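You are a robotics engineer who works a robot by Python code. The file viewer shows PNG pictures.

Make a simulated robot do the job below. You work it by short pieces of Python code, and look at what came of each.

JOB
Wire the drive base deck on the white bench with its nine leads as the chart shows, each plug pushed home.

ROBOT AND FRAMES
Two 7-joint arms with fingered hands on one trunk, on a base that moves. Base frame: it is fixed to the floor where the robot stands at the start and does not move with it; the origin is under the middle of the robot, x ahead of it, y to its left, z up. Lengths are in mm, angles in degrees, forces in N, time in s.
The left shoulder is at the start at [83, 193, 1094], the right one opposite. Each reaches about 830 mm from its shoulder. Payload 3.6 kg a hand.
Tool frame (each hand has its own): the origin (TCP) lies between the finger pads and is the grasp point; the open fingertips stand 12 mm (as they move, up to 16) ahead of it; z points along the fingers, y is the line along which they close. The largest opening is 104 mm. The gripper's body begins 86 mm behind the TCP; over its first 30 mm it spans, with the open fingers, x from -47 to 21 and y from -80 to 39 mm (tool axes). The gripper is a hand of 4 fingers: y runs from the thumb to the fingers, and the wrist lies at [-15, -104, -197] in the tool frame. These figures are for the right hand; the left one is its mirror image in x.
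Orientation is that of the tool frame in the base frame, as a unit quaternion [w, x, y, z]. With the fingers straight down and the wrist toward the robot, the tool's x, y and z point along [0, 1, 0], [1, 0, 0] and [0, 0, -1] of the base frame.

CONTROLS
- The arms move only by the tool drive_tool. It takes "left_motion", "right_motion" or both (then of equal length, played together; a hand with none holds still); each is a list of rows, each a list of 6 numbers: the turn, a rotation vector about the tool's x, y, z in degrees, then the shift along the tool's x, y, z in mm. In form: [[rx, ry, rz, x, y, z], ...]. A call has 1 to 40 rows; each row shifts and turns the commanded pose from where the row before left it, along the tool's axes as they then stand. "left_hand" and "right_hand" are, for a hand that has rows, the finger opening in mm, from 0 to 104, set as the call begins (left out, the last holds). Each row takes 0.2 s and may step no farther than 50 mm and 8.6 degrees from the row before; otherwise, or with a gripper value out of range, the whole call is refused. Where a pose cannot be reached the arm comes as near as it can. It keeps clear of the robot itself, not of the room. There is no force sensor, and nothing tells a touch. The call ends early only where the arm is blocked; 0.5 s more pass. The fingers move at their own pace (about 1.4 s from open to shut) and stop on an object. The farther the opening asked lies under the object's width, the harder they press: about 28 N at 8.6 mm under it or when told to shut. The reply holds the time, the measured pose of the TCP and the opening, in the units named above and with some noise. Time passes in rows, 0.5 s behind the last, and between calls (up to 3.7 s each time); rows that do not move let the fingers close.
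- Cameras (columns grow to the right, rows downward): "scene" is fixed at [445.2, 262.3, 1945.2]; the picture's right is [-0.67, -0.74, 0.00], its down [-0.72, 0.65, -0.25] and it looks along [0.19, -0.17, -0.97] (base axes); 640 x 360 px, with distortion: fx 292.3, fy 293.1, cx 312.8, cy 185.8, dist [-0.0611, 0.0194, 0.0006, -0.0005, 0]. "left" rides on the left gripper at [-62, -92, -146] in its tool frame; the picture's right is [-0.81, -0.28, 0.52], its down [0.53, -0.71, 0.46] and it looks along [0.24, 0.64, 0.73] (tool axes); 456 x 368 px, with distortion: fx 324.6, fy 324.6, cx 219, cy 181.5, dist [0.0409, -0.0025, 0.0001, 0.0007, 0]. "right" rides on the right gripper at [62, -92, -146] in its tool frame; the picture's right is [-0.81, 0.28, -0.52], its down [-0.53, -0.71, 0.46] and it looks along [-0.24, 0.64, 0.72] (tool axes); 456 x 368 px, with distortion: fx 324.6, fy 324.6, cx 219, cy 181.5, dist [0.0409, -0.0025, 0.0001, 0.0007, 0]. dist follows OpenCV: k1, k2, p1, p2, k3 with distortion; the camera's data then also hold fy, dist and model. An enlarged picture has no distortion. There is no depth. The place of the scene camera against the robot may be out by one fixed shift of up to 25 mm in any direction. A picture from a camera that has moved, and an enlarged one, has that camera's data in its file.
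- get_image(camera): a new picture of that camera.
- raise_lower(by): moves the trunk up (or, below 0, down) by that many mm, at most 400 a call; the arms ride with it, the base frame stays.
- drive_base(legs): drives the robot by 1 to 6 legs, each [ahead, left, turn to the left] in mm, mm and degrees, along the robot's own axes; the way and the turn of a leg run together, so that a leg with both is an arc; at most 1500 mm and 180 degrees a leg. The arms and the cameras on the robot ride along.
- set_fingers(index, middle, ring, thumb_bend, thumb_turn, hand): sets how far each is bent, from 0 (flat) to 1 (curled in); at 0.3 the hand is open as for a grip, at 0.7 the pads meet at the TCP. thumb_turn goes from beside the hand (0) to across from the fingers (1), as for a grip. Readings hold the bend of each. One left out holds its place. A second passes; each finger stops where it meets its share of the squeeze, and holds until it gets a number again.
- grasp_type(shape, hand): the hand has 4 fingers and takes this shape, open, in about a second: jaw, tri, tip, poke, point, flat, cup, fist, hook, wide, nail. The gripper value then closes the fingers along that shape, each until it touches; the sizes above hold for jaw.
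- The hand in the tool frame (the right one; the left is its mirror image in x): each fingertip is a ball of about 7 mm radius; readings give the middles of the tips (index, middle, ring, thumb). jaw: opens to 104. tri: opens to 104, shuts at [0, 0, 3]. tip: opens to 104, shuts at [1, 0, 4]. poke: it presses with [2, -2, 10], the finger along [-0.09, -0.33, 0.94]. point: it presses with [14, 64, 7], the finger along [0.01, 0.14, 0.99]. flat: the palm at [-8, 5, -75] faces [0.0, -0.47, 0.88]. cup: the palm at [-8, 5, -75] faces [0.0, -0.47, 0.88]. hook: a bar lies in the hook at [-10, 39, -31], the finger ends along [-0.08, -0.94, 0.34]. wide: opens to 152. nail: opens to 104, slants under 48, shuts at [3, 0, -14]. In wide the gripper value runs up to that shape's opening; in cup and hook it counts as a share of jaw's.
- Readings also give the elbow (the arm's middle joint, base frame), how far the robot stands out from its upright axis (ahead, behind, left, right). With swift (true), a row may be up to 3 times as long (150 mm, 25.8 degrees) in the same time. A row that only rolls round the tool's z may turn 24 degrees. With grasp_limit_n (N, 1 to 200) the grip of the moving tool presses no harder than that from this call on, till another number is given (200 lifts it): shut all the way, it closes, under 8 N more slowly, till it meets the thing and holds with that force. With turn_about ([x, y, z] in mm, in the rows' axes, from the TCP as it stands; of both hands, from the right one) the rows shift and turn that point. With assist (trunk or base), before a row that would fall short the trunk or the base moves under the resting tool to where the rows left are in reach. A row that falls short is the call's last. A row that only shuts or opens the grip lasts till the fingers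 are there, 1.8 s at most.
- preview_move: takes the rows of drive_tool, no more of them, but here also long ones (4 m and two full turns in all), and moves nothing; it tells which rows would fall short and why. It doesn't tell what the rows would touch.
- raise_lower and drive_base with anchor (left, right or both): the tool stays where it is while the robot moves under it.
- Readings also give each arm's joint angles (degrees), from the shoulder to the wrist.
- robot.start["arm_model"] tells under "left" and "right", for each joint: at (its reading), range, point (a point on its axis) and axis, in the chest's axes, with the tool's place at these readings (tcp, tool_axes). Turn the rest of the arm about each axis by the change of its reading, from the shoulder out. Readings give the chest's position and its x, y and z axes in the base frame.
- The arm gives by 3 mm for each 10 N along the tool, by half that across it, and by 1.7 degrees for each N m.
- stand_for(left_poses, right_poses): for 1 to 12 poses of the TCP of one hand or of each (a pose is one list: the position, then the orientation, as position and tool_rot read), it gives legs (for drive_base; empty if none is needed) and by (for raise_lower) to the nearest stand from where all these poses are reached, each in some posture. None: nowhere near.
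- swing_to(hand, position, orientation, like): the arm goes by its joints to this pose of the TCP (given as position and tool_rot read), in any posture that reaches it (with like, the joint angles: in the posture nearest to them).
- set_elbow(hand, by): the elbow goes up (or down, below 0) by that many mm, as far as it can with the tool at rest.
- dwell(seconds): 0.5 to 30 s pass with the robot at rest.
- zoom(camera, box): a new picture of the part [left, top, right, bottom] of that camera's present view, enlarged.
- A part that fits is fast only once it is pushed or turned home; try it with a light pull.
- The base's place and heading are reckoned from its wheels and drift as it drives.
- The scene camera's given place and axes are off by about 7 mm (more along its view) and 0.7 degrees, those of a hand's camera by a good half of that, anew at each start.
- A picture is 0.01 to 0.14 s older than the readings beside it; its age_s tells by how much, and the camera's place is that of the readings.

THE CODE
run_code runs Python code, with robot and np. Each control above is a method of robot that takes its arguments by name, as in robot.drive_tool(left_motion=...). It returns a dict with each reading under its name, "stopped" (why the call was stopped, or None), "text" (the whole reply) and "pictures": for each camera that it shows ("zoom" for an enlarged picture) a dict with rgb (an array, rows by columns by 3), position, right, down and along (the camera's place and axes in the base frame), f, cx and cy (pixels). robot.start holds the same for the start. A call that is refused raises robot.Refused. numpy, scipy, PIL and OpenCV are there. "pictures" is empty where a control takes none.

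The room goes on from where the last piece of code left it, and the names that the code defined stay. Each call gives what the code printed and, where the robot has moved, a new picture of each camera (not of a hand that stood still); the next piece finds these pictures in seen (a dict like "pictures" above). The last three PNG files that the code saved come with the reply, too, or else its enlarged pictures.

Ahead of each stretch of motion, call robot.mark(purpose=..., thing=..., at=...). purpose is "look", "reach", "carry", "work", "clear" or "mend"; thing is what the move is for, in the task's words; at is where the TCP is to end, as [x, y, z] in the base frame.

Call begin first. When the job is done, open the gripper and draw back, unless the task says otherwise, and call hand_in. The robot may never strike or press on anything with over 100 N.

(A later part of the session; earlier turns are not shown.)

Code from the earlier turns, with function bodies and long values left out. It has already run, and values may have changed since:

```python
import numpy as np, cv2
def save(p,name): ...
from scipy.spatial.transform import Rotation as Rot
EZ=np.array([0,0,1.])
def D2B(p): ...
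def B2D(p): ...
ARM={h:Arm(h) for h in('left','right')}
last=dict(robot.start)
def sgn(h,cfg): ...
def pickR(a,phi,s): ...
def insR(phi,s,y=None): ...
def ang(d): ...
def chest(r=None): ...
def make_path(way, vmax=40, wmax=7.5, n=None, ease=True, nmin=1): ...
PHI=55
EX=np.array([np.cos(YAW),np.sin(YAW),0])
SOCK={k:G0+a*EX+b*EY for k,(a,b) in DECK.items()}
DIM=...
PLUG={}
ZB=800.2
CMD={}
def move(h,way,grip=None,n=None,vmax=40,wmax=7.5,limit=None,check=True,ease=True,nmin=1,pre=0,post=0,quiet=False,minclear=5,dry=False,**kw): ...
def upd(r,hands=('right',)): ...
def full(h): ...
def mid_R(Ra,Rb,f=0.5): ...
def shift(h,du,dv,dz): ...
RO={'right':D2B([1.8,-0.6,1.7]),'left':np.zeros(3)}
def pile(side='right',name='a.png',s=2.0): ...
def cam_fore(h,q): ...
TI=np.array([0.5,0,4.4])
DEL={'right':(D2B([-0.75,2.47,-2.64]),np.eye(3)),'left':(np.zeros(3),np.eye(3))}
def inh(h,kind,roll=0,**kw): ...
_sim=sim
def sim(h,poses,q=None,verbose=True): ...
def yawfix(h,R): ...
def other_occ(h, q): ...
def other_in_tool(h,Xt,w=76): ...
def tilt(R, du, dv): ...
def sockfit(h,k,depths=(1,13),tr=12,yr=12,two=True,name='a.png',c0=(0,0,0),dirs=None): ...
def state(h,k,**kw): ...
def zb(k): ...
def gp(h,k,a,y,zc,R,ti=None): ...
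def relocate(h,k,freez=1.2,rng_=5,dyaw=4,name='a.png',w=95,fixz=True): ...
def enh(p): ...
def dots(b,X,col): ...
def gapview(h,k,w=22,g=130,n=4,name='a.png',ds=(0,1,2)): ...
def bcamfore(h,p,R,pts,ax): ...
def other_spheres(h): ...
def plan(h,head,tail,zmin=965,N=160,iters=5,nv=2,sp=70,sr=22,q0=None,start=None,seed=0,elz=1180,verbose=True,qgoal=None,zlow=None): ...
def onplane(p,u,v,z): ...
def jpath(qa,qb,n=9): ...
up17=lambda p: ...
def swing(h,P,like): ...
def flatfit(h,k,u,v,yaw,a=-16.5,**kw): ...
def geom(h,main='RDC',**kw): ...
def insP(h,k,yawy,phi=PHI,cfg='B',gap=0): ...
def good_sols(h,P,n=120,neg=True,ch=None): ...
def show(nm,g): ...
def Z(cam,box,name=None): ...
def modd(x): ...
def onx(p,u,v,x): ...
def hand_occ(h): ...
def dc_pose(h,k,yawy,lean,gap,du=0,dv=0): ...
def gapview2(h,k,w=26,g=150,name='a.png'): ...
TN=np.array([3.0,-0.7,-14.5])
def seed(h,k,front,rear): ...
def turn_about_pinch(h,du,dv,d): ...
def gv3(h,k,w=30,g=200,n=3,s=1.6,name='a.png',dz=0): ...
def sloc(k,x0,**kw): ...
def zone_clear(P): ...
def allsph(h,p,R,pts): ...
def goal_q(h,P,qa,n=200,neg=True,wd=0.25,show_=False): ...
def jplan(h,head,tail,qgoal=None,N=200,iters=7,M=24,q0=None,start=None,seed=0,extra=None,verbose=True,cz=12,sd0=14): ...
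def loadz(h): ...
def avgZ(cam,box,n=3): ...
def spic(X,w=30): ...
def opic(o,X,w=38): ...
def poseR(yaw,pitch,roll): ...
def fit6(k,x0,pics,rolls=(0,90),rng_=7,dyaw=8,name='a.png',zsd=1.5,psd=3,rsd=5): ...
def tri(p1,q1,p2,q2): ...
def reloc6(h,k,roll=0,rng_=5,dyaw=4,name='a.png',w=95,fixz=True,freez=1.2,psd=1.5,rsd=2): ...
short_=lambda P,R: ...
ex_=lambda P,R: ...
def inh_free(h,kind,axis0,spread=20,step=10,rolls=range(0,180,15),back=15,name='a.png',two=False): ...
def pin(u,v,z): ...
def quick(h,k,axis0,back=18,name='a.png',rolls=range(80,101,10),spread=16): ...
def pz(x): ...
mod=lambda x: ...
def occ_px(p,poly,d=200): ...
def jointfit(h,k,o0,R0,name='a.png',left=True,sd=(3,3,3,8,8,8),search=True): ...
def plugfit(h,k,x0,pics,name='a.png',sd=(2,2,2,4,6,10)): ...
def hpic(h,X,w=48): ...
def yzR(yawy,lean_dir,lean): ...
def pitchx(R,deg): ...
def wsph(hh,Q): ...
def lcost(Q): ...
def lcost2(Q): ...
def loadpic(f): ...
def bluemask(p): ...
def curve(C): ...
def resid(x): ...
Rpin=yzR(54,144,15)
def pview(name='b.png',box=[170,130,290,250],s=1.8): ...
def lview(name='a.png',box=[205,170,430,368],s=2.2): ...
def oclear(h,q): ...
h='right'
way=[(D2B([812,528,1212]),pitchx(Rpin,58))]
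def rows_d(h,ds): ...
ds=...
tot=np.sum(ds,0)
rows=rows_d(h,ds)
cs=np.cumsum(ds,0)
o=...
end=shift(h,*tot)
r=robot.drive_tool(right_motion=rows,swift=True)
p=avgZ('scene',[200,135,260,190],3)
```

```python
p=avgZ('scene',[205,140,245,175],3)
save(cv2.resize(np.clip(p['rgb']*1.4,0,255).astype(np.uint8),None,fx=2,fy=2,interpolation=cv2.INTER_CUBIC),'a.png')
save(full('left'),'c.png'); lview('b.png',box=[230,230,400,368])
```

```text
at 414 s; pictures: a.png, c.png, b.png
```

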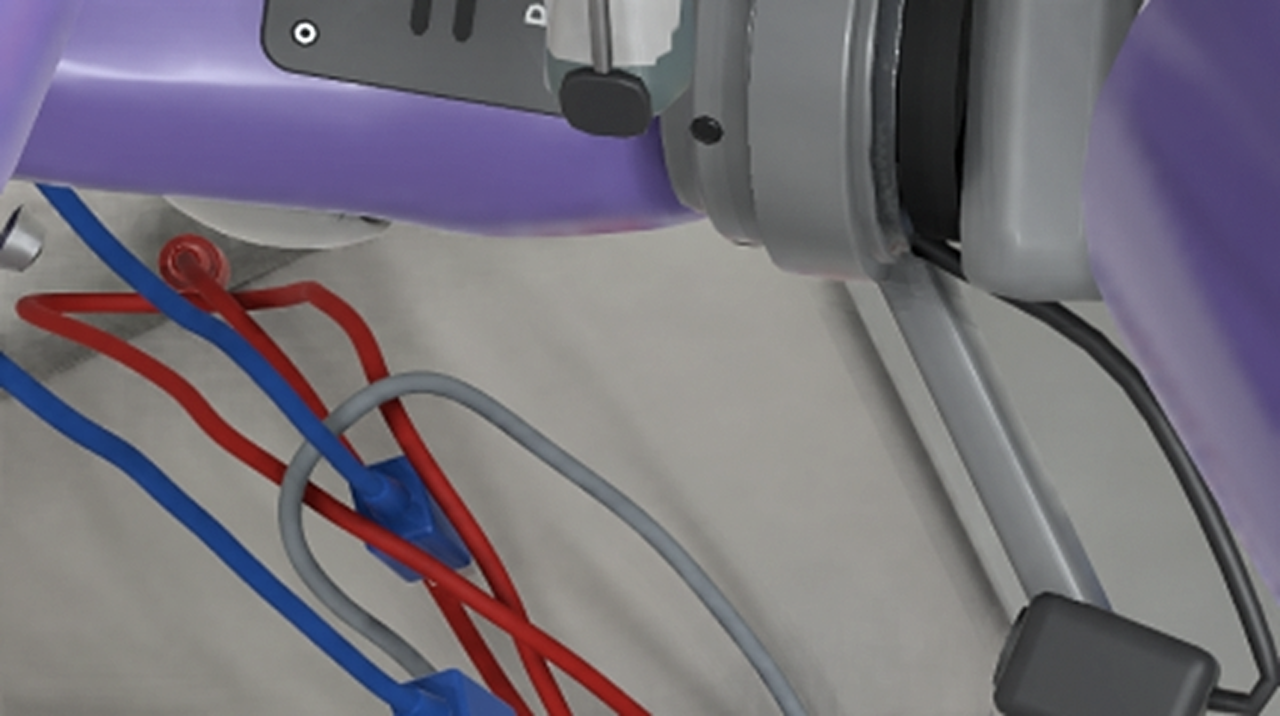

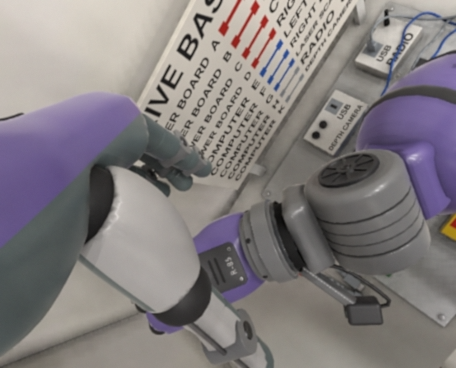

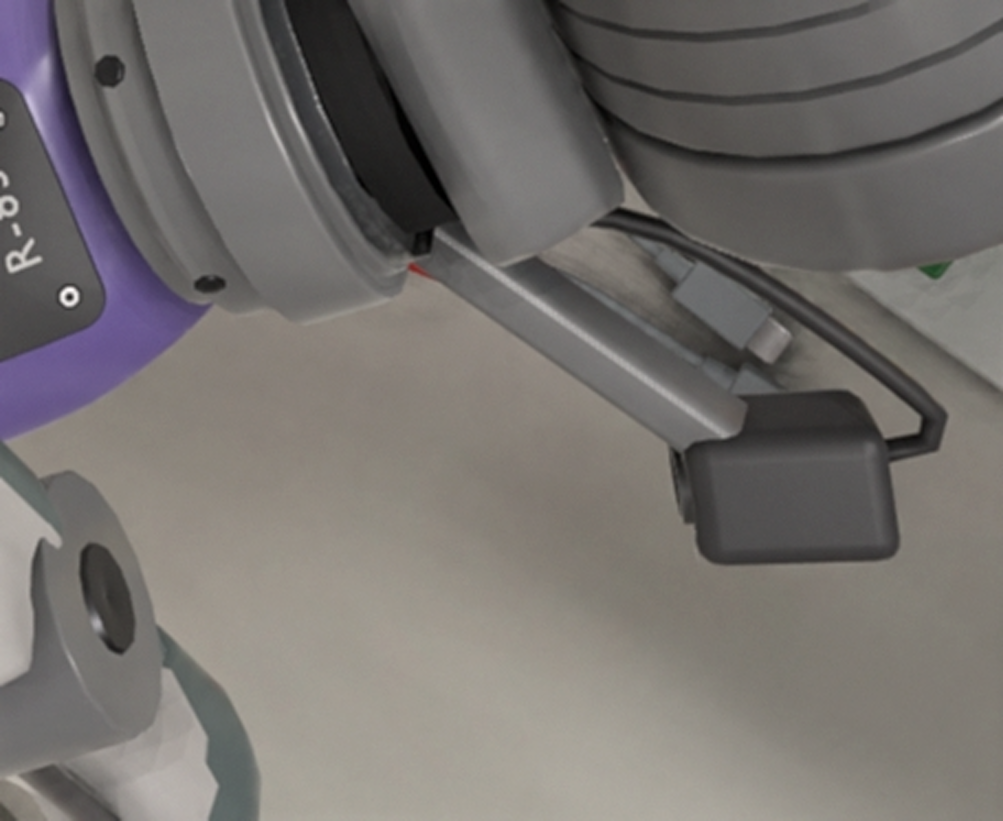

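```python
ds=[(0,0,-70),(35,0,70),(-15,0,-70),(15,0,70),(-15,0,-70),(10,0,75),(0,0,0),(0,0,0),(0,0,0),(0,0,0)]
tot=np.sum(ds,0); cs=np.cumsum(ds,0)
for c in cs[:6]:
    o=_sim(h,make_path([CMD[h],shift(h,*c)]),np.array(last['right_joint angles']),verbose=False); print(c,oclear(h,o[-1][0]).round(),round(o[-1][2]))
end=shift(h,*tot)
robot.mark(purpose='work',thing='blue LAN lead (shake the other leads off it)',at=end[0].round().tolist())
r=robot.drive_tool(right_motion=rows_d(h,ds),swift=True); upd(r,hands=(h,)); CMD[h]=end; print(r['stopped'])
pview('b.png')
p=avgZ('scene',[195,130,255,185],1)
save(cv2.resize(np.clip(p['rgb']*1.4,0,255).astype(np.uint8),None,fx=2,fy=2,interpolation=cv2.INTER_CUBIC),'a.png')
```

```text
[  0   0 -70] 108.0 116
[35  0  0] 35.0 84
[ 20   0 -70] 106.0 96
[35  0  0] 35.0 84
[ 20   0 -70] 106.0 96
[30  0  5] 30.0 89
t=415.7 stopped=None | right uvz=[ 846.03  528.51 1202.8 ] w=0.2 tips=[[1.3, 4.2, 3.3], [0.8, -7.9, 4.3]] q=[72, 12, -52, 106, 15, -35, 19] elbow=[ 650.  103. 1080.]
None
at 418 s; pictures: scene, right, b.png, a.png
```

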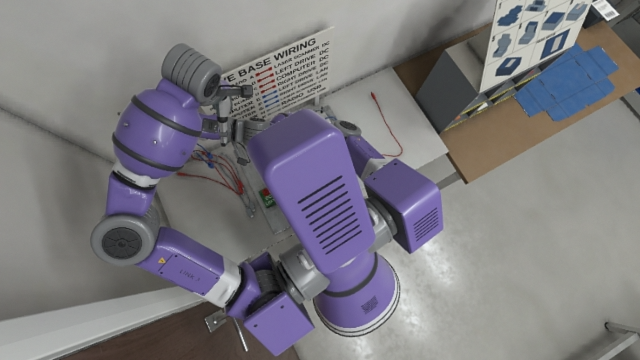

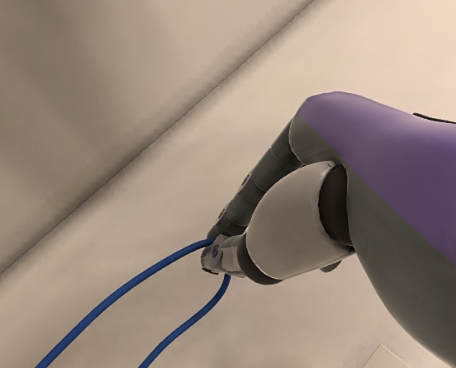

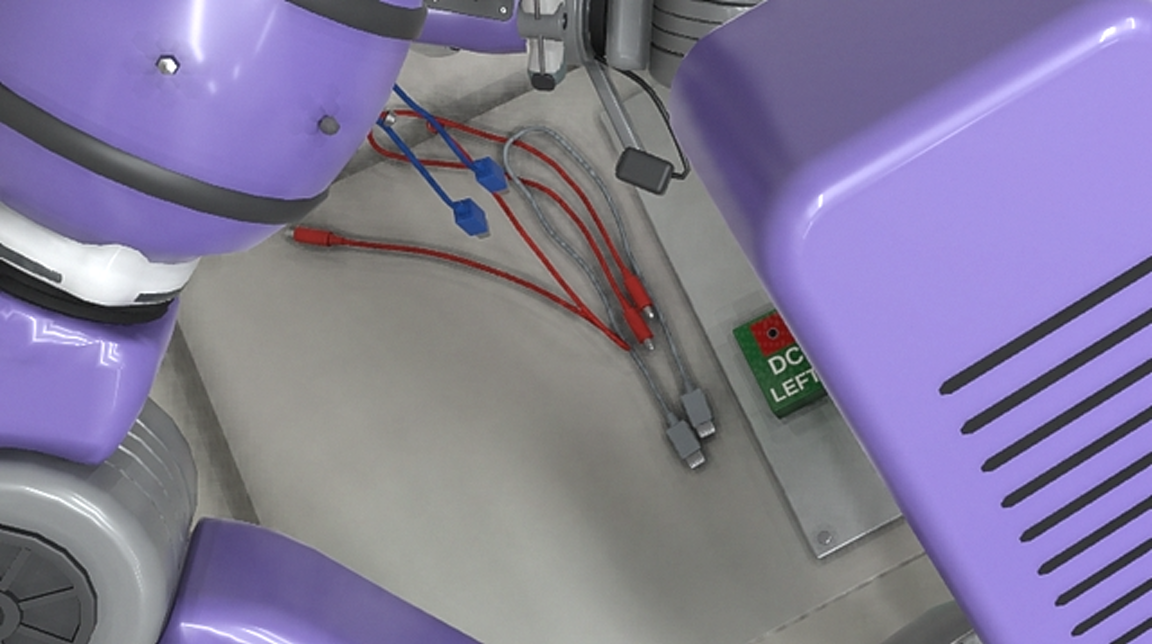

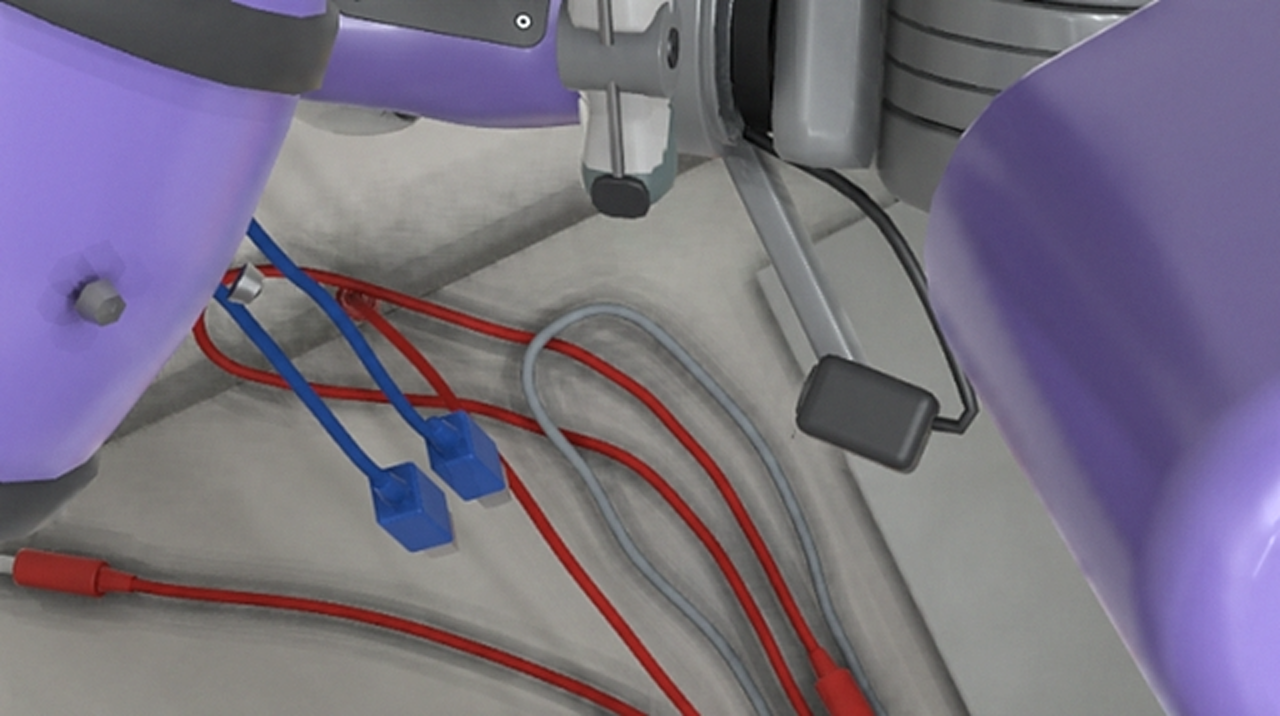

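```python
T=pile('left','a.png',2.2)
p=avgZ('scene',[205,145,225,162],4)
save(cv2.resize(np.clip(p['rgb']*1.5,0,255).astype(np.uint8),None,fx=1.5,fy=1.5,interpolation=cv2.INTER_CUBIC),'b.png')
print(DIM)
```

```text
{'lan': {'L': 25.6452, 'W': 15.904, 'T': 12.922, 'l': 12.922, 'w': 11.928, 't': 7.952, 'c': 2, 'cd': 2, 'r': 1.45, 'rl': 10, 'r1': 3.7, 'r2': 2.8, 'cw': 0.6}, 'usb': {'L': 25.6452, 'W': 15.904, 'T': 9.244200000000001, 'l': 8.946, 'w': 11.8286, 't': 4.473, 'c': 1.8, 'cd': 1.2, 'r': 1.45, 'rl': 10, 'r1': 3.6, 'r2': 2.45, 'cw': 0.6}, 'dc': {'L': 26.0, 'W': 11.95, 'T': 11.95, 'l': 9.35, 'w': 5.5, 't': 5.5, 'c': 2.0, 'cd': 1.35, 'r': 0.8, 'rl': 10, 'r1': 4.2, 'r2': 2.65}}
at 427 s; pictures: a.png, b.png
```

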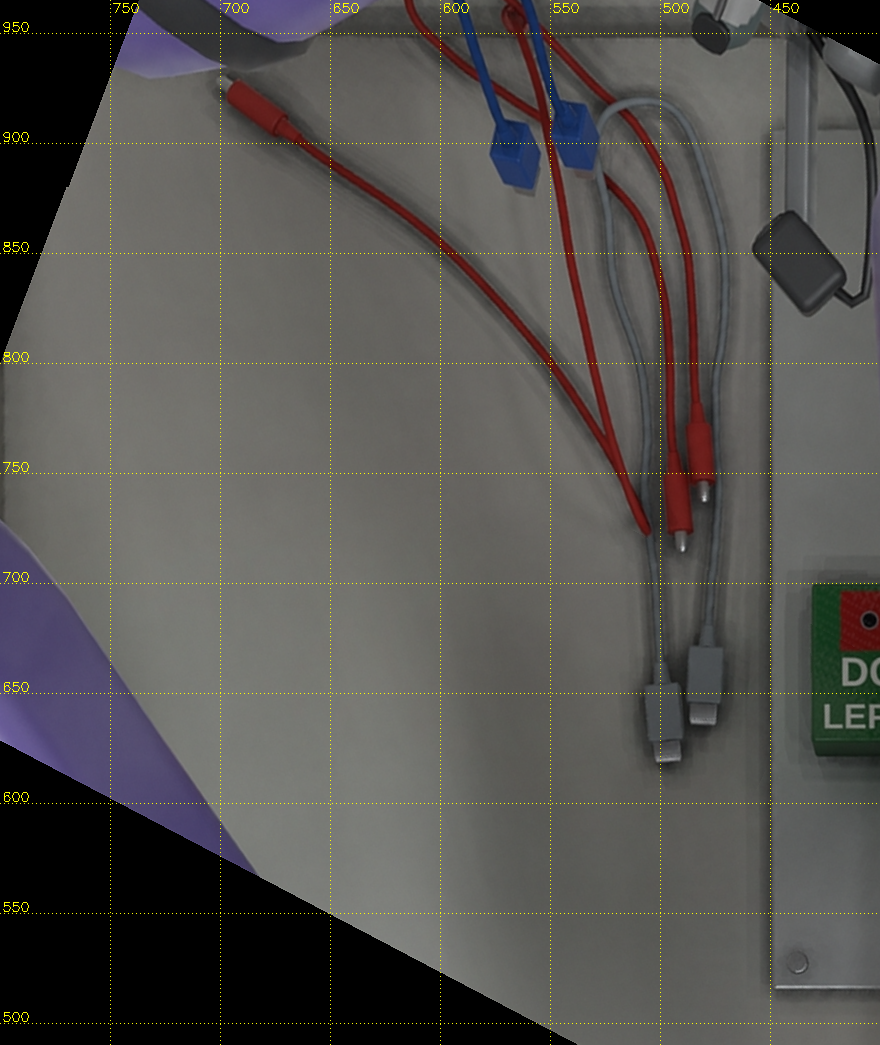

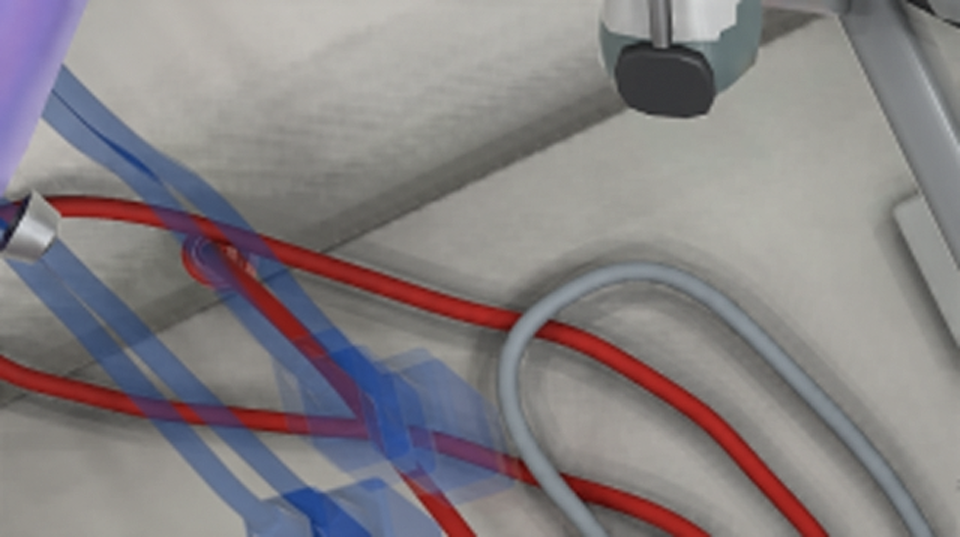

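```python
print(TI,TN,PHI)
def pickP(h,u,v,yaw,phi,cfg,ti=None,back=15):
    s=sgn(h,cfg); R=pickR(ang(yaw),phi,s); t=(TI if ti is None else ti)*[1 if h=='right' else -1,1,1]
    return D2B([u,v,ZB+8])-back*ang(yaw)-R@t,R
import time; t0=time.time()
for (u,v) in [(560,640),(640,700),(740,660)]:
    for hh,cfg in [('right','B'),('left','B')]:
        s=''
        for yaw in range(0,360,30):
            g=good_sols(hh,pickP(hh,u,v,yaw,55,cfg),n=50)
            s+=' %d:%s'%(yaw,'--' if g is None else '%.0f'%g[1])
        print((u,v),hh,cfg,s)
print(time.time()-t0)
```

```text
[0.5 0.  4.4] [  3.   -0.7 -14.5] 55
(560, 640) right B  0:-- 30:-- 60:-- 90:12 120:20 150:17 180:-- 210:-- 240:-- 270:-- 300:-- 330:--
(560, 640) left B  0:-- 30:18 60:7 90:-- 120:14 150:6 180:-- 210:-- 240:-- 270:-- 300:-- 330:--
(640, 700) right B  0:-- 30:-- 60:-- 90:-- 120:6 150:-- 180:-- 210:-- 240:-- 270:-- 300:-- 330:--
(640, 700) left B  0:9 30:4 60:10 90:18 120:10 150:10 180:-- 210:-- 240:-- 270:-- 300:-- 330:--
(740, 660) right B  0:-- 30:-- 60:-- 90:8 120:8 150:-- 180:-- 210:-- 240:-- 270:-- 300:-- 330:--
(740, 660) left B  0:33 30:23 60:17 90:16 120:-- 150:-- 180:-- 210:-- 240:-- 270:-- 300:13 330:8
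9.730871677398682
at 427 s; pictures: none, as the robot has not moved
```

```python
for (u,v) in [(635,498)]:
  for phi in [75,88]:
    for hh,cfg in [('right','B'),('right','A'),('left','B'),('left','A')]:
        s=''
        for yaw in [0,90,150,165,184,210,270]:
            g=good_sols(hh,pickP(hh,u,v,yaw,phi,cfg,ti=TN),n=60)
            s+=' %d:%s'%(yaw,'--' if g is None else '%.0f'%g[1])
        print((u,v),phi,hh,cfg,s)
def insPP(hh,k,yawy,lean,cfg,ti=TN,up=15):
    R=insR(lean,sgn(hh,cfg),ang(yawy)); return SOCK[k]+EZ*up-R@(ti*[1 if hh=='right' else -1,1,1]),R
for k in ['K','DUSB']:
    for hh,cfg in [('right','B'),('right','A'),('left','B'),('left','A')]:
        for lean in [55,68]:
            P=insPP(hh,k,0,lean,cfg); show('%s %s %s %d z=%s'%(k,hh,cfg,lean,B2D(P[1][:,2]).round(1)),good_sols(hh,P,n=60))
```

```text
(635, 498) 75 right B  0:-- 90:-- 150:38 165:35 184:29 210:16 270:--
(635, 498) 75 right A  0:34 90:18 150:-- 165:-- 184:-- 210:-- 270:5
(635, 498) 75 left B  0:12 90:-- 150:28 165:12 184:1 210:1 270:4
(635, 498) 75 left A  0:1 90:18 150:16 165:9 184:9 210:-- 270:17
(635, 498) 88 right B  0:-- 90:19 150:35 165:35 184:32 210:25 270:--
(635, 498) 88 right A  0:34 90:7 150:-- 165:-- 184:-- 210:-- 270:13
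(635, 498) 88 left B  0:9 90:31 150:1 165:-- 184:-- 210:1 270:18
(635, 498) 88 left A  0:1 90:17 150:14 165:12 184:6 210:1 270:28
   K right B 55 z=[ 0.  -0.8 -0.6] [ 21.   4. -24. 103. -57. -86.   7.] m27 cl5 el[423. 105. 942.]
   K right B 68 z=[-0.  -0.9 -0.4] --
   K right A 55 z=[-0.   0.8 -0.6] --
   K right A 68 z=[ 0.   0.9 -0.4] --
   K left B 55 z=[-0.   0.8 -0.6] --
   K left B 68 z=[ 0.   0.9 -0.4] --
   K left A 55 z=[ 0.  -0.8 -0.6] --
   K left A 68 z=[-0.  -0.9 -0.4] --
   DUSB right B 55 z=[ 0.  -0.8 -0.6] [ 48.  -2. -40.  68. -47. -92.  22.] m21 cl13 el[551. 163. 991.]
   DUSB right B 68 z=[-0.  -0.9 -0.4] --
   DUSB right A 55 z=[-0.   0.8 -0.6] --
   DUSB right A 68 z=[ 0.   0.9 -0.4] --
   DUSB left B 55 z=[-0.   0.8 -0.6] --
   DUSB left B 68 z=[ 0.   0.9 -0.4] --
   DUSB left A 55 z=[ 0.  -0.8 -0.6] --
   DUSB left A 68 z=[-0.  -0.9 -0.4] --
at 427 s; pictures: none, as the robot has not moved
```

```python
print(B2D([383.9,210.8,0]), EX)
def ch_shift(du,dv,dth,dz=0):
    c,Rc=chest(); b=np.r_[last['robot x, y, heading'][:2],0]; Rz=Rot.from_euler('z',dth,degrees=True).as_matrix()
    return b+Rz@(c-b)+D2B([du,dv,dz]),Rz@Rc
for (du,dv,dth) in [(0,-150,0),(0,-250,0),(0,-350,0),(0,-200,-15),(0,-350,15),(-60,-350,0),(0,-450,10)]:
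    ch=ch_shift(du,dv,dth); s=''
    for hh,cfg in [('right','A'),('left','B')]:
        for lean in [50,65]:
            g=good_sols(hh,insPP(hh,'K',0,lean,cfg),n=60,ch=ch); s+=' %s%s%d:%s'%(hh,cfg,lean,'--' if g is None else '%.0f/%.0f'%(g[1],g[2]))
    for lean in [55,65]:
        g=good_sols('right',insPP('right','DUSB',0,lean,'B'),n=60,ch=ch); s+=' | DUSB rB%d:%s'%(lean,'--' if g is None else '%.0f/%.0f'%(g[1],g[2]))
    print((du,dv,dth),s)
```

```text
[319.7  299.35   0.  ] [ 0.97 -0.25  0.  ]
(0, -150, 0)  rightA50:38/8 rightA65:-- leftB50:5/32 leftB65:-- | DUSB rB55:-- | DUSB rB65:--
(0, -250, 0)  rightA50:41/8 rightA65:-- leftB50:15/32 leftB65:10/21 | DUSB rB55:-- | DUSB rB65:--
(0, -350, 0)  rightA50:39/8 rightA65:-- leftB50:18/32 leftB65:23/21 | DUSB rB55:-- | DUSB rB65:--
(0, -200, -15)  rightA50:49/8 rightA65:-- leftB50:11/32 leftB65:8/21 | DUSB rB55:-- | DUSB rB65:--
(0, -350, 15)  rightA50:40/8 rightA65:-- leftB50:17/32 leftB65:17/21 | DUSB rB55:-- | DUSB rB65:--
(-60, -350, 0)  rightA50:41/8 rightA65:-- leftB50:22/32 leftB65:21/21 | DUSB rB55:-- | DUSB rB65:--
(0, -450, 10)  rightA50:35/3 rightA65:-- leftB50:33/32 leftB65:30/21 | DUSB rB55:-- | DUSB rB65:--
at 427 s; pictures: none, as the robot has not moved
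```

```python
for (u,v) in [(520,570),(520,620),(520,670),(570,570),(570,620),(570,670),(630,600),(630,650)]:
    s=''
    for yaw in [110,130,150,165,180,195]:
        g=good_sols('right',pickP('right',u,v,yaw,57,'B'),n=60)
        s+=' %d:%s'%(yaw,'--' if g is None else '%.0f'%g[1])
    s+='   | base+50,+10deg '
    ch=ch_shift(0,50,10)
    for yaw in [130,150,165,180,195]:
        g=good_sols('right',pickP('right',u,v,yaw,57,'B'),n=60,ch=ch)
        s+=' %d:%s'%(yaw,'--' if g is None else '%.0f'%g[1])
    print((u,v),s)
```

```text
(520, 570)  110:30 130:32 150:30 165:26 180:19 195:9   | base+50,+10deg  130:30 150:37 165:45 180:39 195:31
(520, 620)  110:21 130:23 150:21 165:16 180:8 195:--   | base+50,+10deg  130:38 150:39 165:35 180:28 195:22
(520, 670)  110:11 130:14 150:11 165:5 180:-- 195:--   | base+50,+10deg  130:30 150:30 165:26 180:20 195:9
(570, 570)  110:31 130:33 150:30 165:24 180:16 195:2   | base+50,+10deg  130:34 150:43 165:44 180:38 195:30
(570, 620)  110:22 130:24 150:20 165:14 180:2 195:--   | base+50,+10deg  130:41 150:40 165:35 180:28 195:19
(570, 670)  110:12 130:14 150:10 165:-- 180:-- 195:--   | base+50,+10deg  130:32 150:31 165:26 180:18 195:1
(630, 600)  110:26 130:27 150:22 165:14 180:-- 195:--   | base+50,+10deg  130:46 150:42 165:38 180:29 195:17
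(630, 650)  110:16 130:17 150:11 165:-- 180:-- 195:--   | base+50,+10deg  130:37 150:34 165:28 180:17 195:--
at 427 s; pictures: none, as the robot has not moved
```

```python
h='right'
print('cur R cols (deck):',[B2D(CMD[h][1][:,i]).round(2) for i in range(3)])
for yy in [20,35,50,65]:
    for pp in [35,50,65]:
        P=(D2B([605,665,1118]),pitchx(yzR(yy,yy+90,20),pp)); g=good_sols(h,P,n=60)
        if g is not None: print('td',yy,pp,g[0].round(),round(g[1]),round(g[2]),g[3].round(),'oc',round(oclear(h,g[0])))
for yy in [0,15,30,45,60]:
    for ln,pp in [(15,15),(30,15),(30,30)]:
        P=(D2B([840,590,822]),pitchx(yzR(yy,yy-90,ln),pp)); g=good_sols(h,P,n=60)
        if g is not None: print('end',yy,ln,pp,g[0].round(),round(g[1]),round(g[2]),g[3].round(),B2D(P[1][:,2]).round(2))
```

```text
cur R cols (deck): [array([-0.78,  0.57, -0.26]), array([0.13, 0.56, 0.82]), array([ 0.61,  0.61, -0.51])]
td 50 50 [ 62. -18. -84. 107. -29. -74.  39.] 5 37 [ 569.  259. 1044.] oc 79
td 50 65 [ 53. -12. -84. 107. -48. -53.  45.] 11 51 [ 545.  223. 1006.] oc 133
td 65 35 [101. -15. -92. 108.  11. -73.  61.] 8 85 [ 664.  254. 1210.] oc 42
td 65 50 [ 90.  -9. -95. 112. -13. -64.  63.] 14 89 [ 662.  222. 1149.] oc 100
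td 65 65 [ 65.  -3. -86. 109. -37. -41.  54.] 20 96 [ 605.  186. 1040.] oc 141
end 0 30 15 [ 59. -15. -71.  49. -22. -48. 110.] 8 44 [ 569.  243. 1034.] [ 0.26  0.48 -0.84]
end 15 15 15 [ 73. -14. -92.  48.   2. -46.  97.] 9 55 [ 611.  242. 1076.] [ 0.19  0.31 -0.93]
end 15 30 15 [ 73.  -8. -95.  53.  -3. -36. 116.] 15 44 [ 621.  211. 1069.] [ 0.13  0.53 -0.84]
end 15 30 30 [ 63. -11. -90.  49. -34. -45. 132.] 12 33 [ 585.  224. 1037.] [ 0.37  0.55 -0.75]
end 30 15 15 [  80.  -10. -102.   50.   14.  -31.   92.] 13 55 [ 636.  222. 1098.] [ 0.1   0.35 -0.93]
end 30 30 15 [ 54. -14. -43.  49.  21. -26.  28.] 9 44 [ 561.  227. 1019.] [-0.02  0.55 -0.84]
end 30 30 30 [ 66.  -5. -90.  51. -38. -27. 132.] 18 22 [ 604.  195. 1042.] [ 0.22  0.62 -0.75]
end 45 15 15 [ 66. -10. -64.  44.  38. -25.  19.] 13 55 [ 604.  221. 1054.] [ 0.01  0.36 -0.93]
end 45 30 15 [ 62. -15. -41.  33.  64. -28. -19.] 8 44 [ 592.  237. 1051.] [-0.16  0.52 -0.84]
end 45 30 30 [  85.  -11. -135.   43.  -58.  -25. -163.] 9 22 [ 644.  224. 1112.] [ 0.05  0.66 -0.75]
end 60 15 15 [ 75. -15. -78.  24. 104. -25. -40.] 8 55 [ 621.  249. 1095.] [-0.09  0.35 -0.93]
at 427 s; pictures: none, as the robot has not moved
```

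```python
def evalway(h,way,**kw):
    poses=make_path([CMD[h]]+way,**kw); o=_sim(h,poses,np.array(last[h+'_joint angles'],float),verbose=False); Q=np.array([x[0] for x in o]); A=ARM[h]
    cf=np.array([cam_fore(h,q) for q in Q]); bad=((cf[:,0]>35)&(cf[:,1]<66)).sum()
    return dict(n=len(o),err=round(max(x[1] for x in o),1),clear=round(min(x[2] for x in o)),marg=round(np.minimum(Q-A.lo,A.hi-Q).min()),q6=round(np.abs(Q[:,5]).min()),oc=round(min(oclear(h,q) for q in Q[::2])),cam=int(bad),dq=round(np.abs(np.diff(Q,axis=0)).max()),end=Q[-1].round())
def laypath(td,en,Rt,Re,L=312):
    td=np.array(td,float); en=np.array(en,float); d=en[:2]-td[:2]; w=[]
    w.append((D2B([(CMDd[0]+td[0])/2-10,(CMDd[1]+td[1])/2,1185]),mid_R(CMD[h][1],Rt,.55)))
    w.append((D2B([td[0],td[1],ZB+L+22]),Rt))
    for f,a in [(.2,8),(.45,32),(.7,58),(1,88)]:
        s=np.sin(np.radians(a)); c=np.cos(np.radians(a)); w.append((D2B([td[0]+d[0]*s,td[1]+d[1]*s,en[2]+(ZB+L-15-en[2])*c*(1-.12*s)]),mid_R(Rt,Re,f)))
    return w
CMDd=B2D(CMD[h][0])
```

```text
at 427 s; pictures: none, as the robot has not moved
```

```python
res=[]
for yy,ln,pp in [(65,20,65),(65,0,65),(75,10,60),(55,20,70),(80,20,55),(70,-15,60)]:
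    Rt=pitchx(yzR(yy,yy+90,ln),pp)
    for ye,le,pe in [(20,25,15),(25,15,5),(15,30,20),(35,20,5)]:
        Re=pitchx(yzR(ye,ye-90,le),pe)
        e=evalway(h,laypath((595,660),(825,570,826),Rt,Re)); print((yy,ln,pp),(ye,le,pe),e)
```

```text
(65, 20, 65) (20, 25, 15) {'n': 20, 'err': np.float64(0.0), 'clear': 61, 'marg': 16, 'q6': 36, 'oc': 38, 'cam': 0, 'dq': 8, 'end': array([ 53.,  -7., -58.,  65.,  -6., -40.,  68.])}
(65, 20, 65) (25, 15, 5) {'n': 20, 'err': np.float64(0.0), 'clear': 68, 'marg': 14, 'q6': 36, 'oc': 38, 'cam': 0, 'dq': 9, 'end': array([ 63.,  -9., -64.,  58.,  14., -48.,  52.])}
(65, 20, 65) (15, 30, 20) {'n': 20, 'err': np.float64(0.0), 'clear': 56, 'marg': 14, 'q6': 36, 'oc': 38, 'cam': 0, 'dq': 7, 'end': array([ 46.,  -9., -54.,  66., -23., -37.,  82.])}
(65, 20, 65) (35, 20, 5) {'n': 20, 'err': np.float64(0.0), 'clear': 65, 'marg': 16, 'q6': 36, 'oc': 38, 'cam': 0, 'dq': 10, 'end': array([ 68.,  -5., -68.,  55.,  36., -39.,  38.])}
(65, 0, 65) (20, 25, 15) {'n': 20, 'err': np.float64(0.0), 'clear': 61, 'marg': 14, 'q6': 36, 'oc': 38, 'cam': 0, 'dq': 7, 'end': array([ 54.,  -6., -61.,  65.,  -5., -40.,  71.])}
(65, 0, 65) (25, 15, 5) {'n': 20, 'err': np.float64(0.0), 'clear': 68, 'marg': 14, 'q6': 36, 'oc': 38, 'cam': 0, 'dq': 9, 'end': array([ 65.,  -8., -67.,  58.,  16., -48.,  55.])}
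(65, 0, 65) (15, 30, 20) {'n': 20, 'err': np.float64(0.0), 'clear': 56, 'marg': 14, 'q6': 35, 'oc': 38, 'cam': 0, 'dq': 7, 'end': array([ 48.,  -8., -56.,  66., -23., -38.,  84.])}
(65, 0, 65) (35, 20, 5) {'n': 20, 'err': np.float64(0.0), 'clear': 65, 'marg': 14, 'q6': 36, 'oc': 38, 'cam': 0, 'dq': 10, 'end': array([ 70.,  -5., -72.,  55.,  38., -37.,  40.])}
(75, 10, 60) (20, 25, 15) {'n': 20, 'err': np.float64(0.0), 'clear': 61, 'marg': 16, 'q6': 35, 'oc': 36, 'cam': 0, 'dq': 7, 'end': array([ 52.,  -7., -57.,  65.,  -6., -40.,  67.])}
(75, 10, 60) (25, 15, 5) {'n': 20, 'err': np.float64(0.0), 'clear': 68, 'marg': 14, 'q6': 35, 'oc': 36, 'cam': 0, 'dq': 9, 'end': array([ 64.,  -9., -66.,  58.,  15., -48.,  54.])}
(75, 10, 60) (15, 30, 20) {'n': 20, 'err': np.float64(0.0), 'clear': 56, 'marg': 13, 'q6': 35, 'oc': 36, 'cam': 0, 'dq': 7, 'end': array([ 45., -10., -52.,  66., -24., -36.,  79.])}
(75, 10, 60) (35, 20, 5) {'n': 20, 'err': np.float64(0.0), 'clear': 65, 'marg': 18, 'q6': 36, 'oc': 36, 'cam': 0, 'dq': 9, 'end': array([ 69.,  -5., -70.,  55.,  37., -38.,  39.])}
(55, 20, 70) (20, 25, 15) {'n': 20, 'err': np.float64(0.0), 'clear': 61, 'marg': 12, 'q6': 36, 'oc': 40, 'cam': 0, 'dq': 10, 'end': array([ 54.,  -6., -60.,  65.,  -5., -40.,  71.])}
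(55, 20, 70) (25, 15, 5) {'n': 20, 'err': np.float64(0.0), 'clear': 68, 'marg': 12, 'q6': 36, 'oc': 40, 'cam': 0, 'dq': 10, 'end': array([ 63.,  -9., -64.,  58.,  14., -48.,  52.])}
(55, 20, 70) (15, 30, 20) {'n': 20, 'err': np.float64(0.0), 'clear': 56, 'marg': 12, 'q6': 36, 'oc': 40, 'cam': 0, 'dq': 10, 'end': array([ 48.,  -7., -58.,  66., -23., -38.,  86.])}
(55, 20, 70) (35, 20, 5) {'n': 20, 'err': np.float64(0.0), 'clear': 65, 'marg': 12, 'q6': 36, 'oc': 40, 'cam': 0, 'dq': 10, 'end': array([ 68.,  -5., -68.,  55.,  36., -39.,  37.])}
(80, 20, 55) (20, 25, 15) {'n': 20, 'err': np.float64(0.0), 'clear': 61, 'marg': 16, 'q6': 36, 'oc': 36, 'cam': 0, 'dq': 8, 'end': array([ 52.,  -7., -56.,  65.,  -6., -40.,  66.])}
(80, 20, 55) (25, 15, 5) {'n': 20, 'err': np.float64(0.0), 'clear': 68, 'marg': 14, 'q6': 36, 'oc': 36, 'cam': 0, 'dq': 9, 'end': array([ 64.,  -9., -65.,  58.,  15., -48.,  54.])}
(80, 20, 55) (15, 30, 20) {'n': 20, 'err': np.float64(0.0), 'clear': 56, 'marg': 13, 'q6': 36, 'oc': 36, 'cam': 0, 'dq': 7, 'end': array([ 45., -10., -51.,  66., -24., -36.,  78.])}
(80, 20, 55) (35, 20, 5) {'n': 20, 'err': np.float64(0.0), 'clear': 65, 'marg': 18, 'q6': 37, 'oc': 36, 'cam': 0, 'dq': 9, 'end': array([ 69.,  -5., -70.,  55.,  37., -38.,  39.])}
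(70, -15, 60) (20, 25, 15) {'n': 19, 'err': np.float64(0.0), 'clear': 61, 'marg': 15, 'q6': 37, 'oc': 36, 'cam': 0, 'dq': 8, 'end': array([ 55.,  -6., -62.,  65.,  -5., -40.,  72.])}
(70, -15, 60) (25, 15, 5) {'n': 20, 'err': np.float64(0.0), 'clear': 68, 'marg': 14, 'q6': 38, 'oc': 36, 'cam': 0, 'dq': 9, 'end': array([ 66.,  -8., -70.,  58.,  17., -47.,  57.])}
(70, -15, 60) (15, 30, 20) {'n': 19, 'err': np.float64(0.0), 'clear': 56, 'marg': 15, 'q6': 37, 'oc': 36, 'cam': 0, 'dq': 7, 'end': array([ 48.,  -8., -56.,  66., -23., -38.,  84.])}
(70, -15, 60) (35, 20, 5) {'n': 19, 'err': np.float64(0.0), 'clear': 65, 'marg': 15, 'q6': 37, 'oc': 36, 'cam': 0, 'dq': 9, 'end': array([ 71.,  -5., -74.,  55.,  39., -37.,  42.])}
at 427 s; pictures: none, as the robot has not moved
```

```python
Rt=pitchx(yzR(70,160,15),60); Re=pitchx(yzR(22,-68,24),12)
way=laypath((590,665),(840,585,824),Rt,Re,L=295); e=evalway(h,way,vmax=24); print(e)
if e['marg']>=9 and e['err']<1:
    robot.mark(purpose='carry',thing='blue LAN lead (lay it free of the others)',at=way[-1][0].round().tolist())
    r=move(h,way,vmax=24)
    pview('b.png',box=[160,130,290,250]); lview('a.png')
```

```text
{'n': 32, 'err': np.float64(0.0), 'clear': 59, 'marg': 15, 'q6': 36, 'oc': 34, 'cam': 0, 'dq': 6, 'end': array([ 63.,  -8., -68.,  55.,   7., -36.,  70.])}
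right rows 32 max err 0.0 min clear 59 (sphere 9) min margin 15 end [ 63.  -8. -68.  55.   7. -36.  70.] elbow [ 597.  209. 1040.]
t=435.1 stopped=None | right uvz=[841.92 583.71 834.9 ] w=0.2 tips=[[2.0, 3.7, 3.4], [-0.9, -7.8, 3.4]] q=[71, -6, -84, 54, 11, -34, 85] elbow=[ 624.  201. 1068.]
  read-cmd [ 2.08 -1.34  3.03] ang 0.21
at 435 s; pictures: scene, right, b.png, a.png
```

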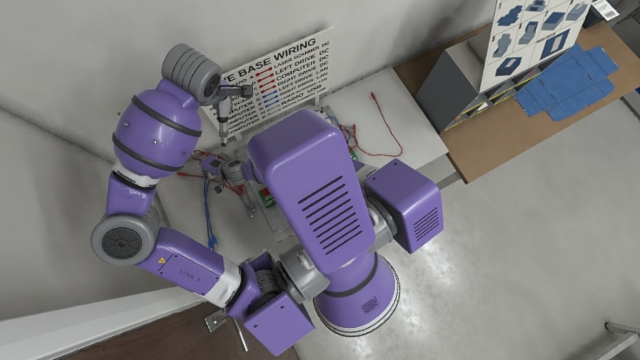

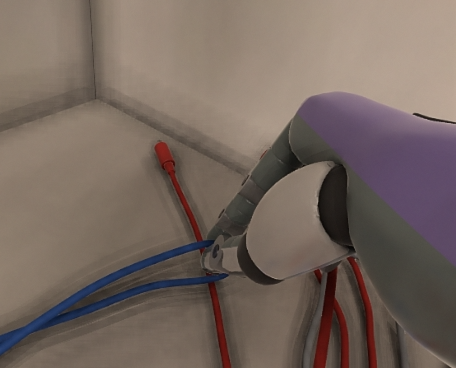

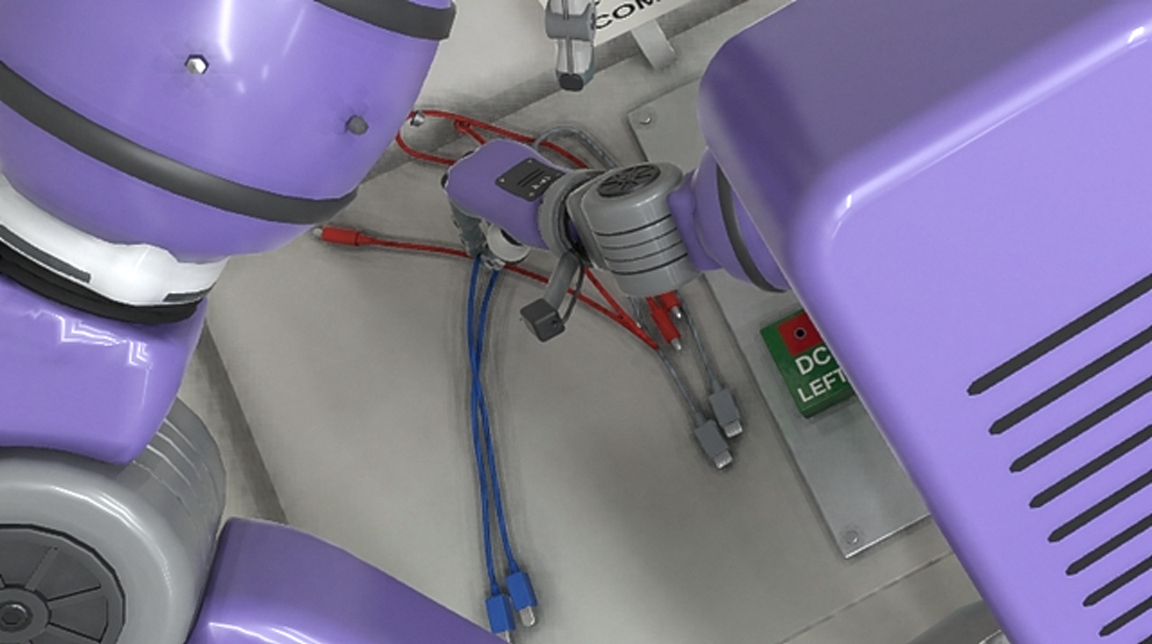

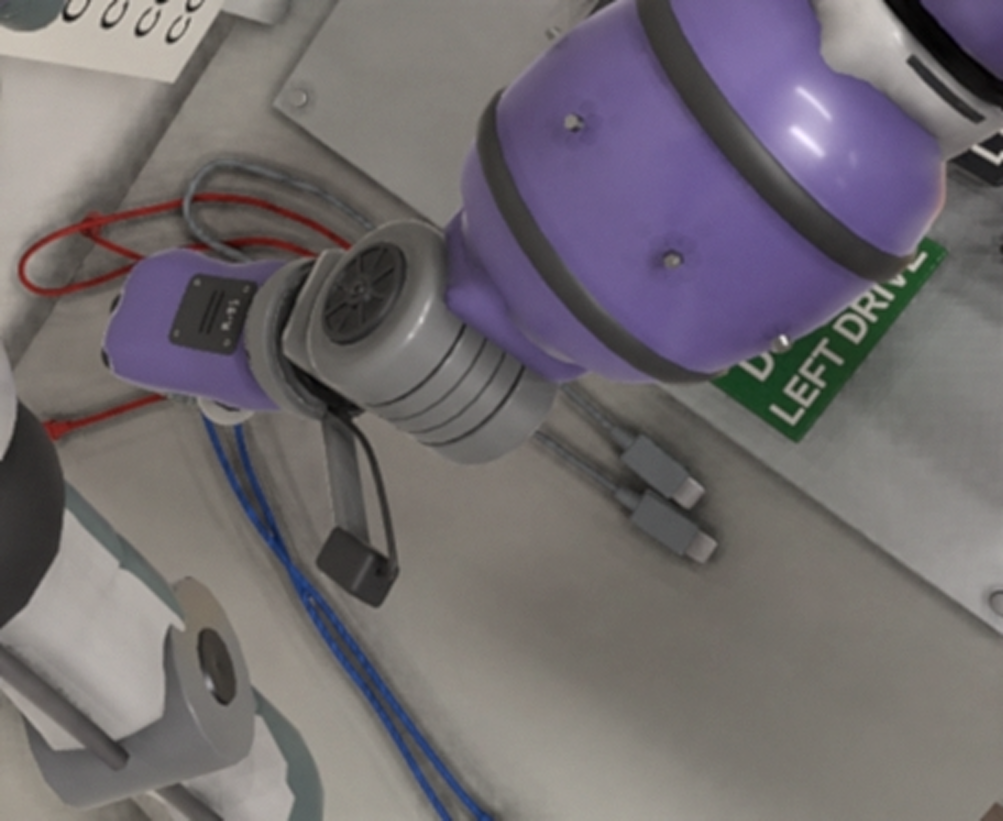

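```python
robot.mark(purpose='carry',thing='blue LAN lead',at=shift(h,0,0,-14)[0].round().tolist())
r=move(h,[shift(h,0,0,-14)],n=1)
Rn=pickR(ang(184),76,1)
p1=shift(h,-3,-8,35); p2=(D2B([770,530,935]),mid_R(CMD[h][1],Rn,.4))
print(evalway(h,[p1,p2,(D2B([680,490,900]),Rn)]))
robot.mark(purpose='clear',thing='blue LAN lead',at=p2[0].round().tolist())
r=move(h,[p1,p2],grip=20,pre=2,vmax=30)
pview('b.png',box=[160,135,290,265])
```

```text
right rows 1 max err 0.0 min clear 45 (sphere 9) min margin 15 end [ 70.  -8. -84.  51.   9. -32.  86.] elbow [ 616.  210. 1063.]
t=435.8 stopped=None | right uvz=[843.3  585.61 820.8 ] w=0.2 tips=[[2.0, 3.7, 3.4], [-0.9, -7.8, 3.4]] q=[70, -8, -84, 50, 10, -32, 85] elbow=[ 616.  211. 1066.]
  read-cmd [3.45 0.56 2.93] ang 0.32
{'n': 13, 'err': np.float64(0.0), 'clear': 66, 'marg': 18, 'q6': 31, 'oc': 130, 'cam': 0, 'dq': 13, 'end': array([ 92.,  11., -98.,  84., 100., -45., -20.])}
right rows 7 max err 0.0 min clear 60 (sphere 9) min margin 17 end [ 91.  13. -94.  89.  51. -36.  53.] elbow [ 684.  103. 1153.]
t=438.7 stopped=None | right uvz=[773.29 529.21 936.4 ] w=22.8 tips=[[-0.7, 17.0, 3.6], [0.2, -17.9, 2.5]] q=[92, 14, -95, 89, 51, -35, 54] elbow=[ 684.  102. 1156.]
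  read-cmd [ 3.29 -0.79  1.4 ] ang 0.25
at 439 s; pictures: scene, right, b.png
```

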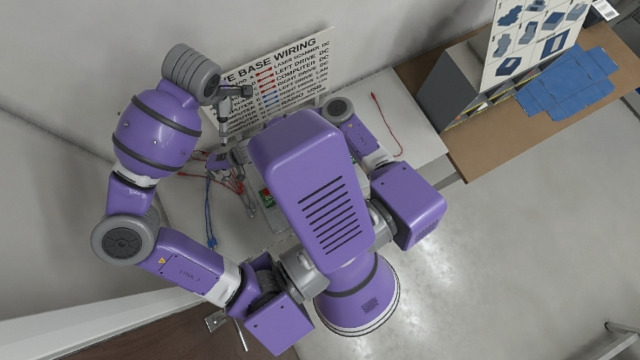

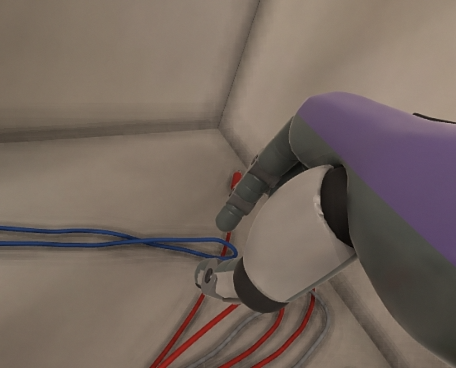

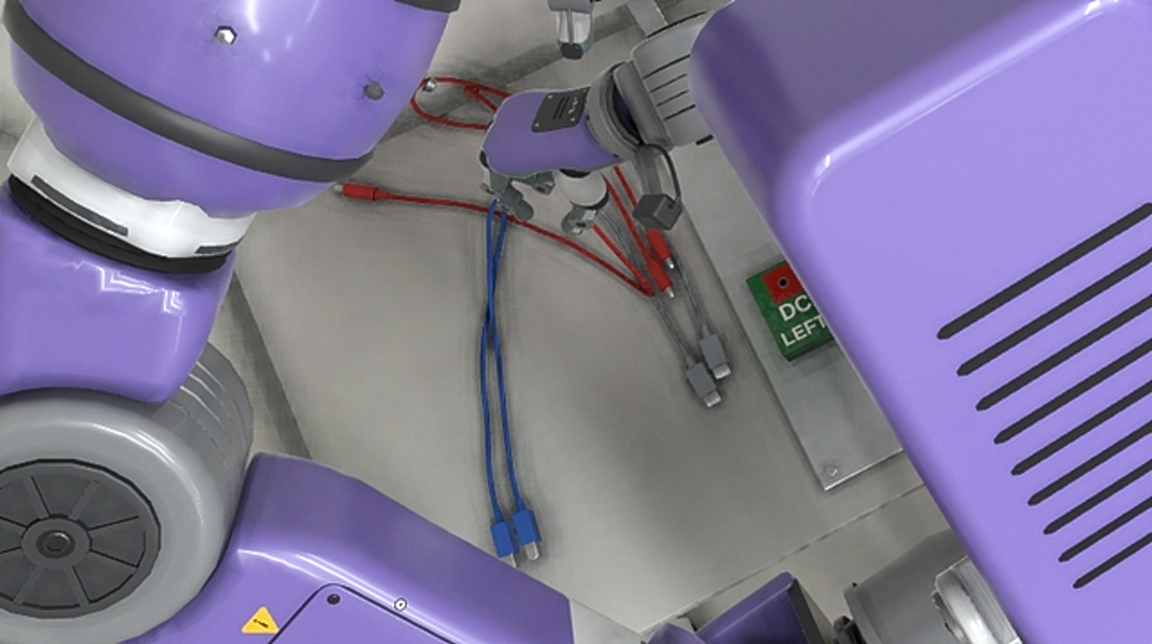

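```python
save(cv2.resize(full('left')['rgb'],None,fx=2,fy=2,interpolation=cv2.INTER_CUBIC),'a.png')
print(PLUG)
```

```text
{'b1a': array([786. , 238.7, 847.5,  85.4]), 'r1a': array([ 869.81, -148.09,  806.76,   -7.92]), 'r2b': array([ 530.46, -174.62,  806.18,  192.25]), 'r1b': array([ 864.66, -195.22,  806.48,   -2.01]), 'b2a': array([ 842.81, -247.06,  806.66,   -3.28]), 'b2b': array([ 800.64, -238.24,  808.15,  -69.21])}
at 439 s; pictures: a.png
```

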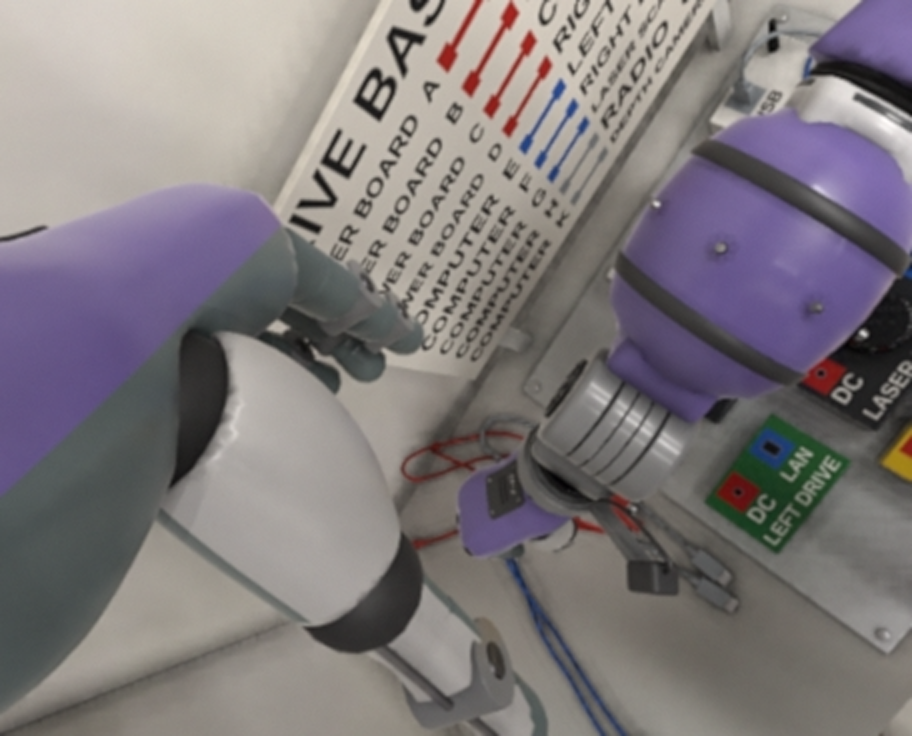

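```python
ps=spic(D2B([650,490,805]),w=22)
xa=fit6('g2a',[628,498,184],[ps],rolls=(0,),name='a.png')[0]
xb=fit6('g2b',[645,480,180],[ps],rolls=(0,),name='b.png')[0]
PLUG['g2a']=xa[:4]; PLUG['g2b']=xb[:4]
p=avgZ('scene',[225,175,265,222],3); save(cv2.resize(np.clip(p['rgb']*1.5,0,255).astype(np.uint8),None,fx=1.8,fy=1.8,interpolation=cv2.INTER_CUBIC),'c.png')
print(DEL['right'],RO)
```

```text
g2a roll 0 [627.53 496.98 804.79 184.34  -2.3    0.75] score 0.77 0.78
g2b roll 0 [644.19 480.18 804.6  176.75  -1.65  -3.13] score 0.68 0.75
(array([ 1.45, -0.37,  1.5 ]), array([[ 1.,  0.,  0.],
       [-0.,  1., -0.],
       [-0.,  0.,  1.]])) {'right': array([ 1.6 , -1.03,  1.7 ]), 'left': array([0., 0., 0.])}
at 439 s; pictures: a.png, b.png, c.png
```

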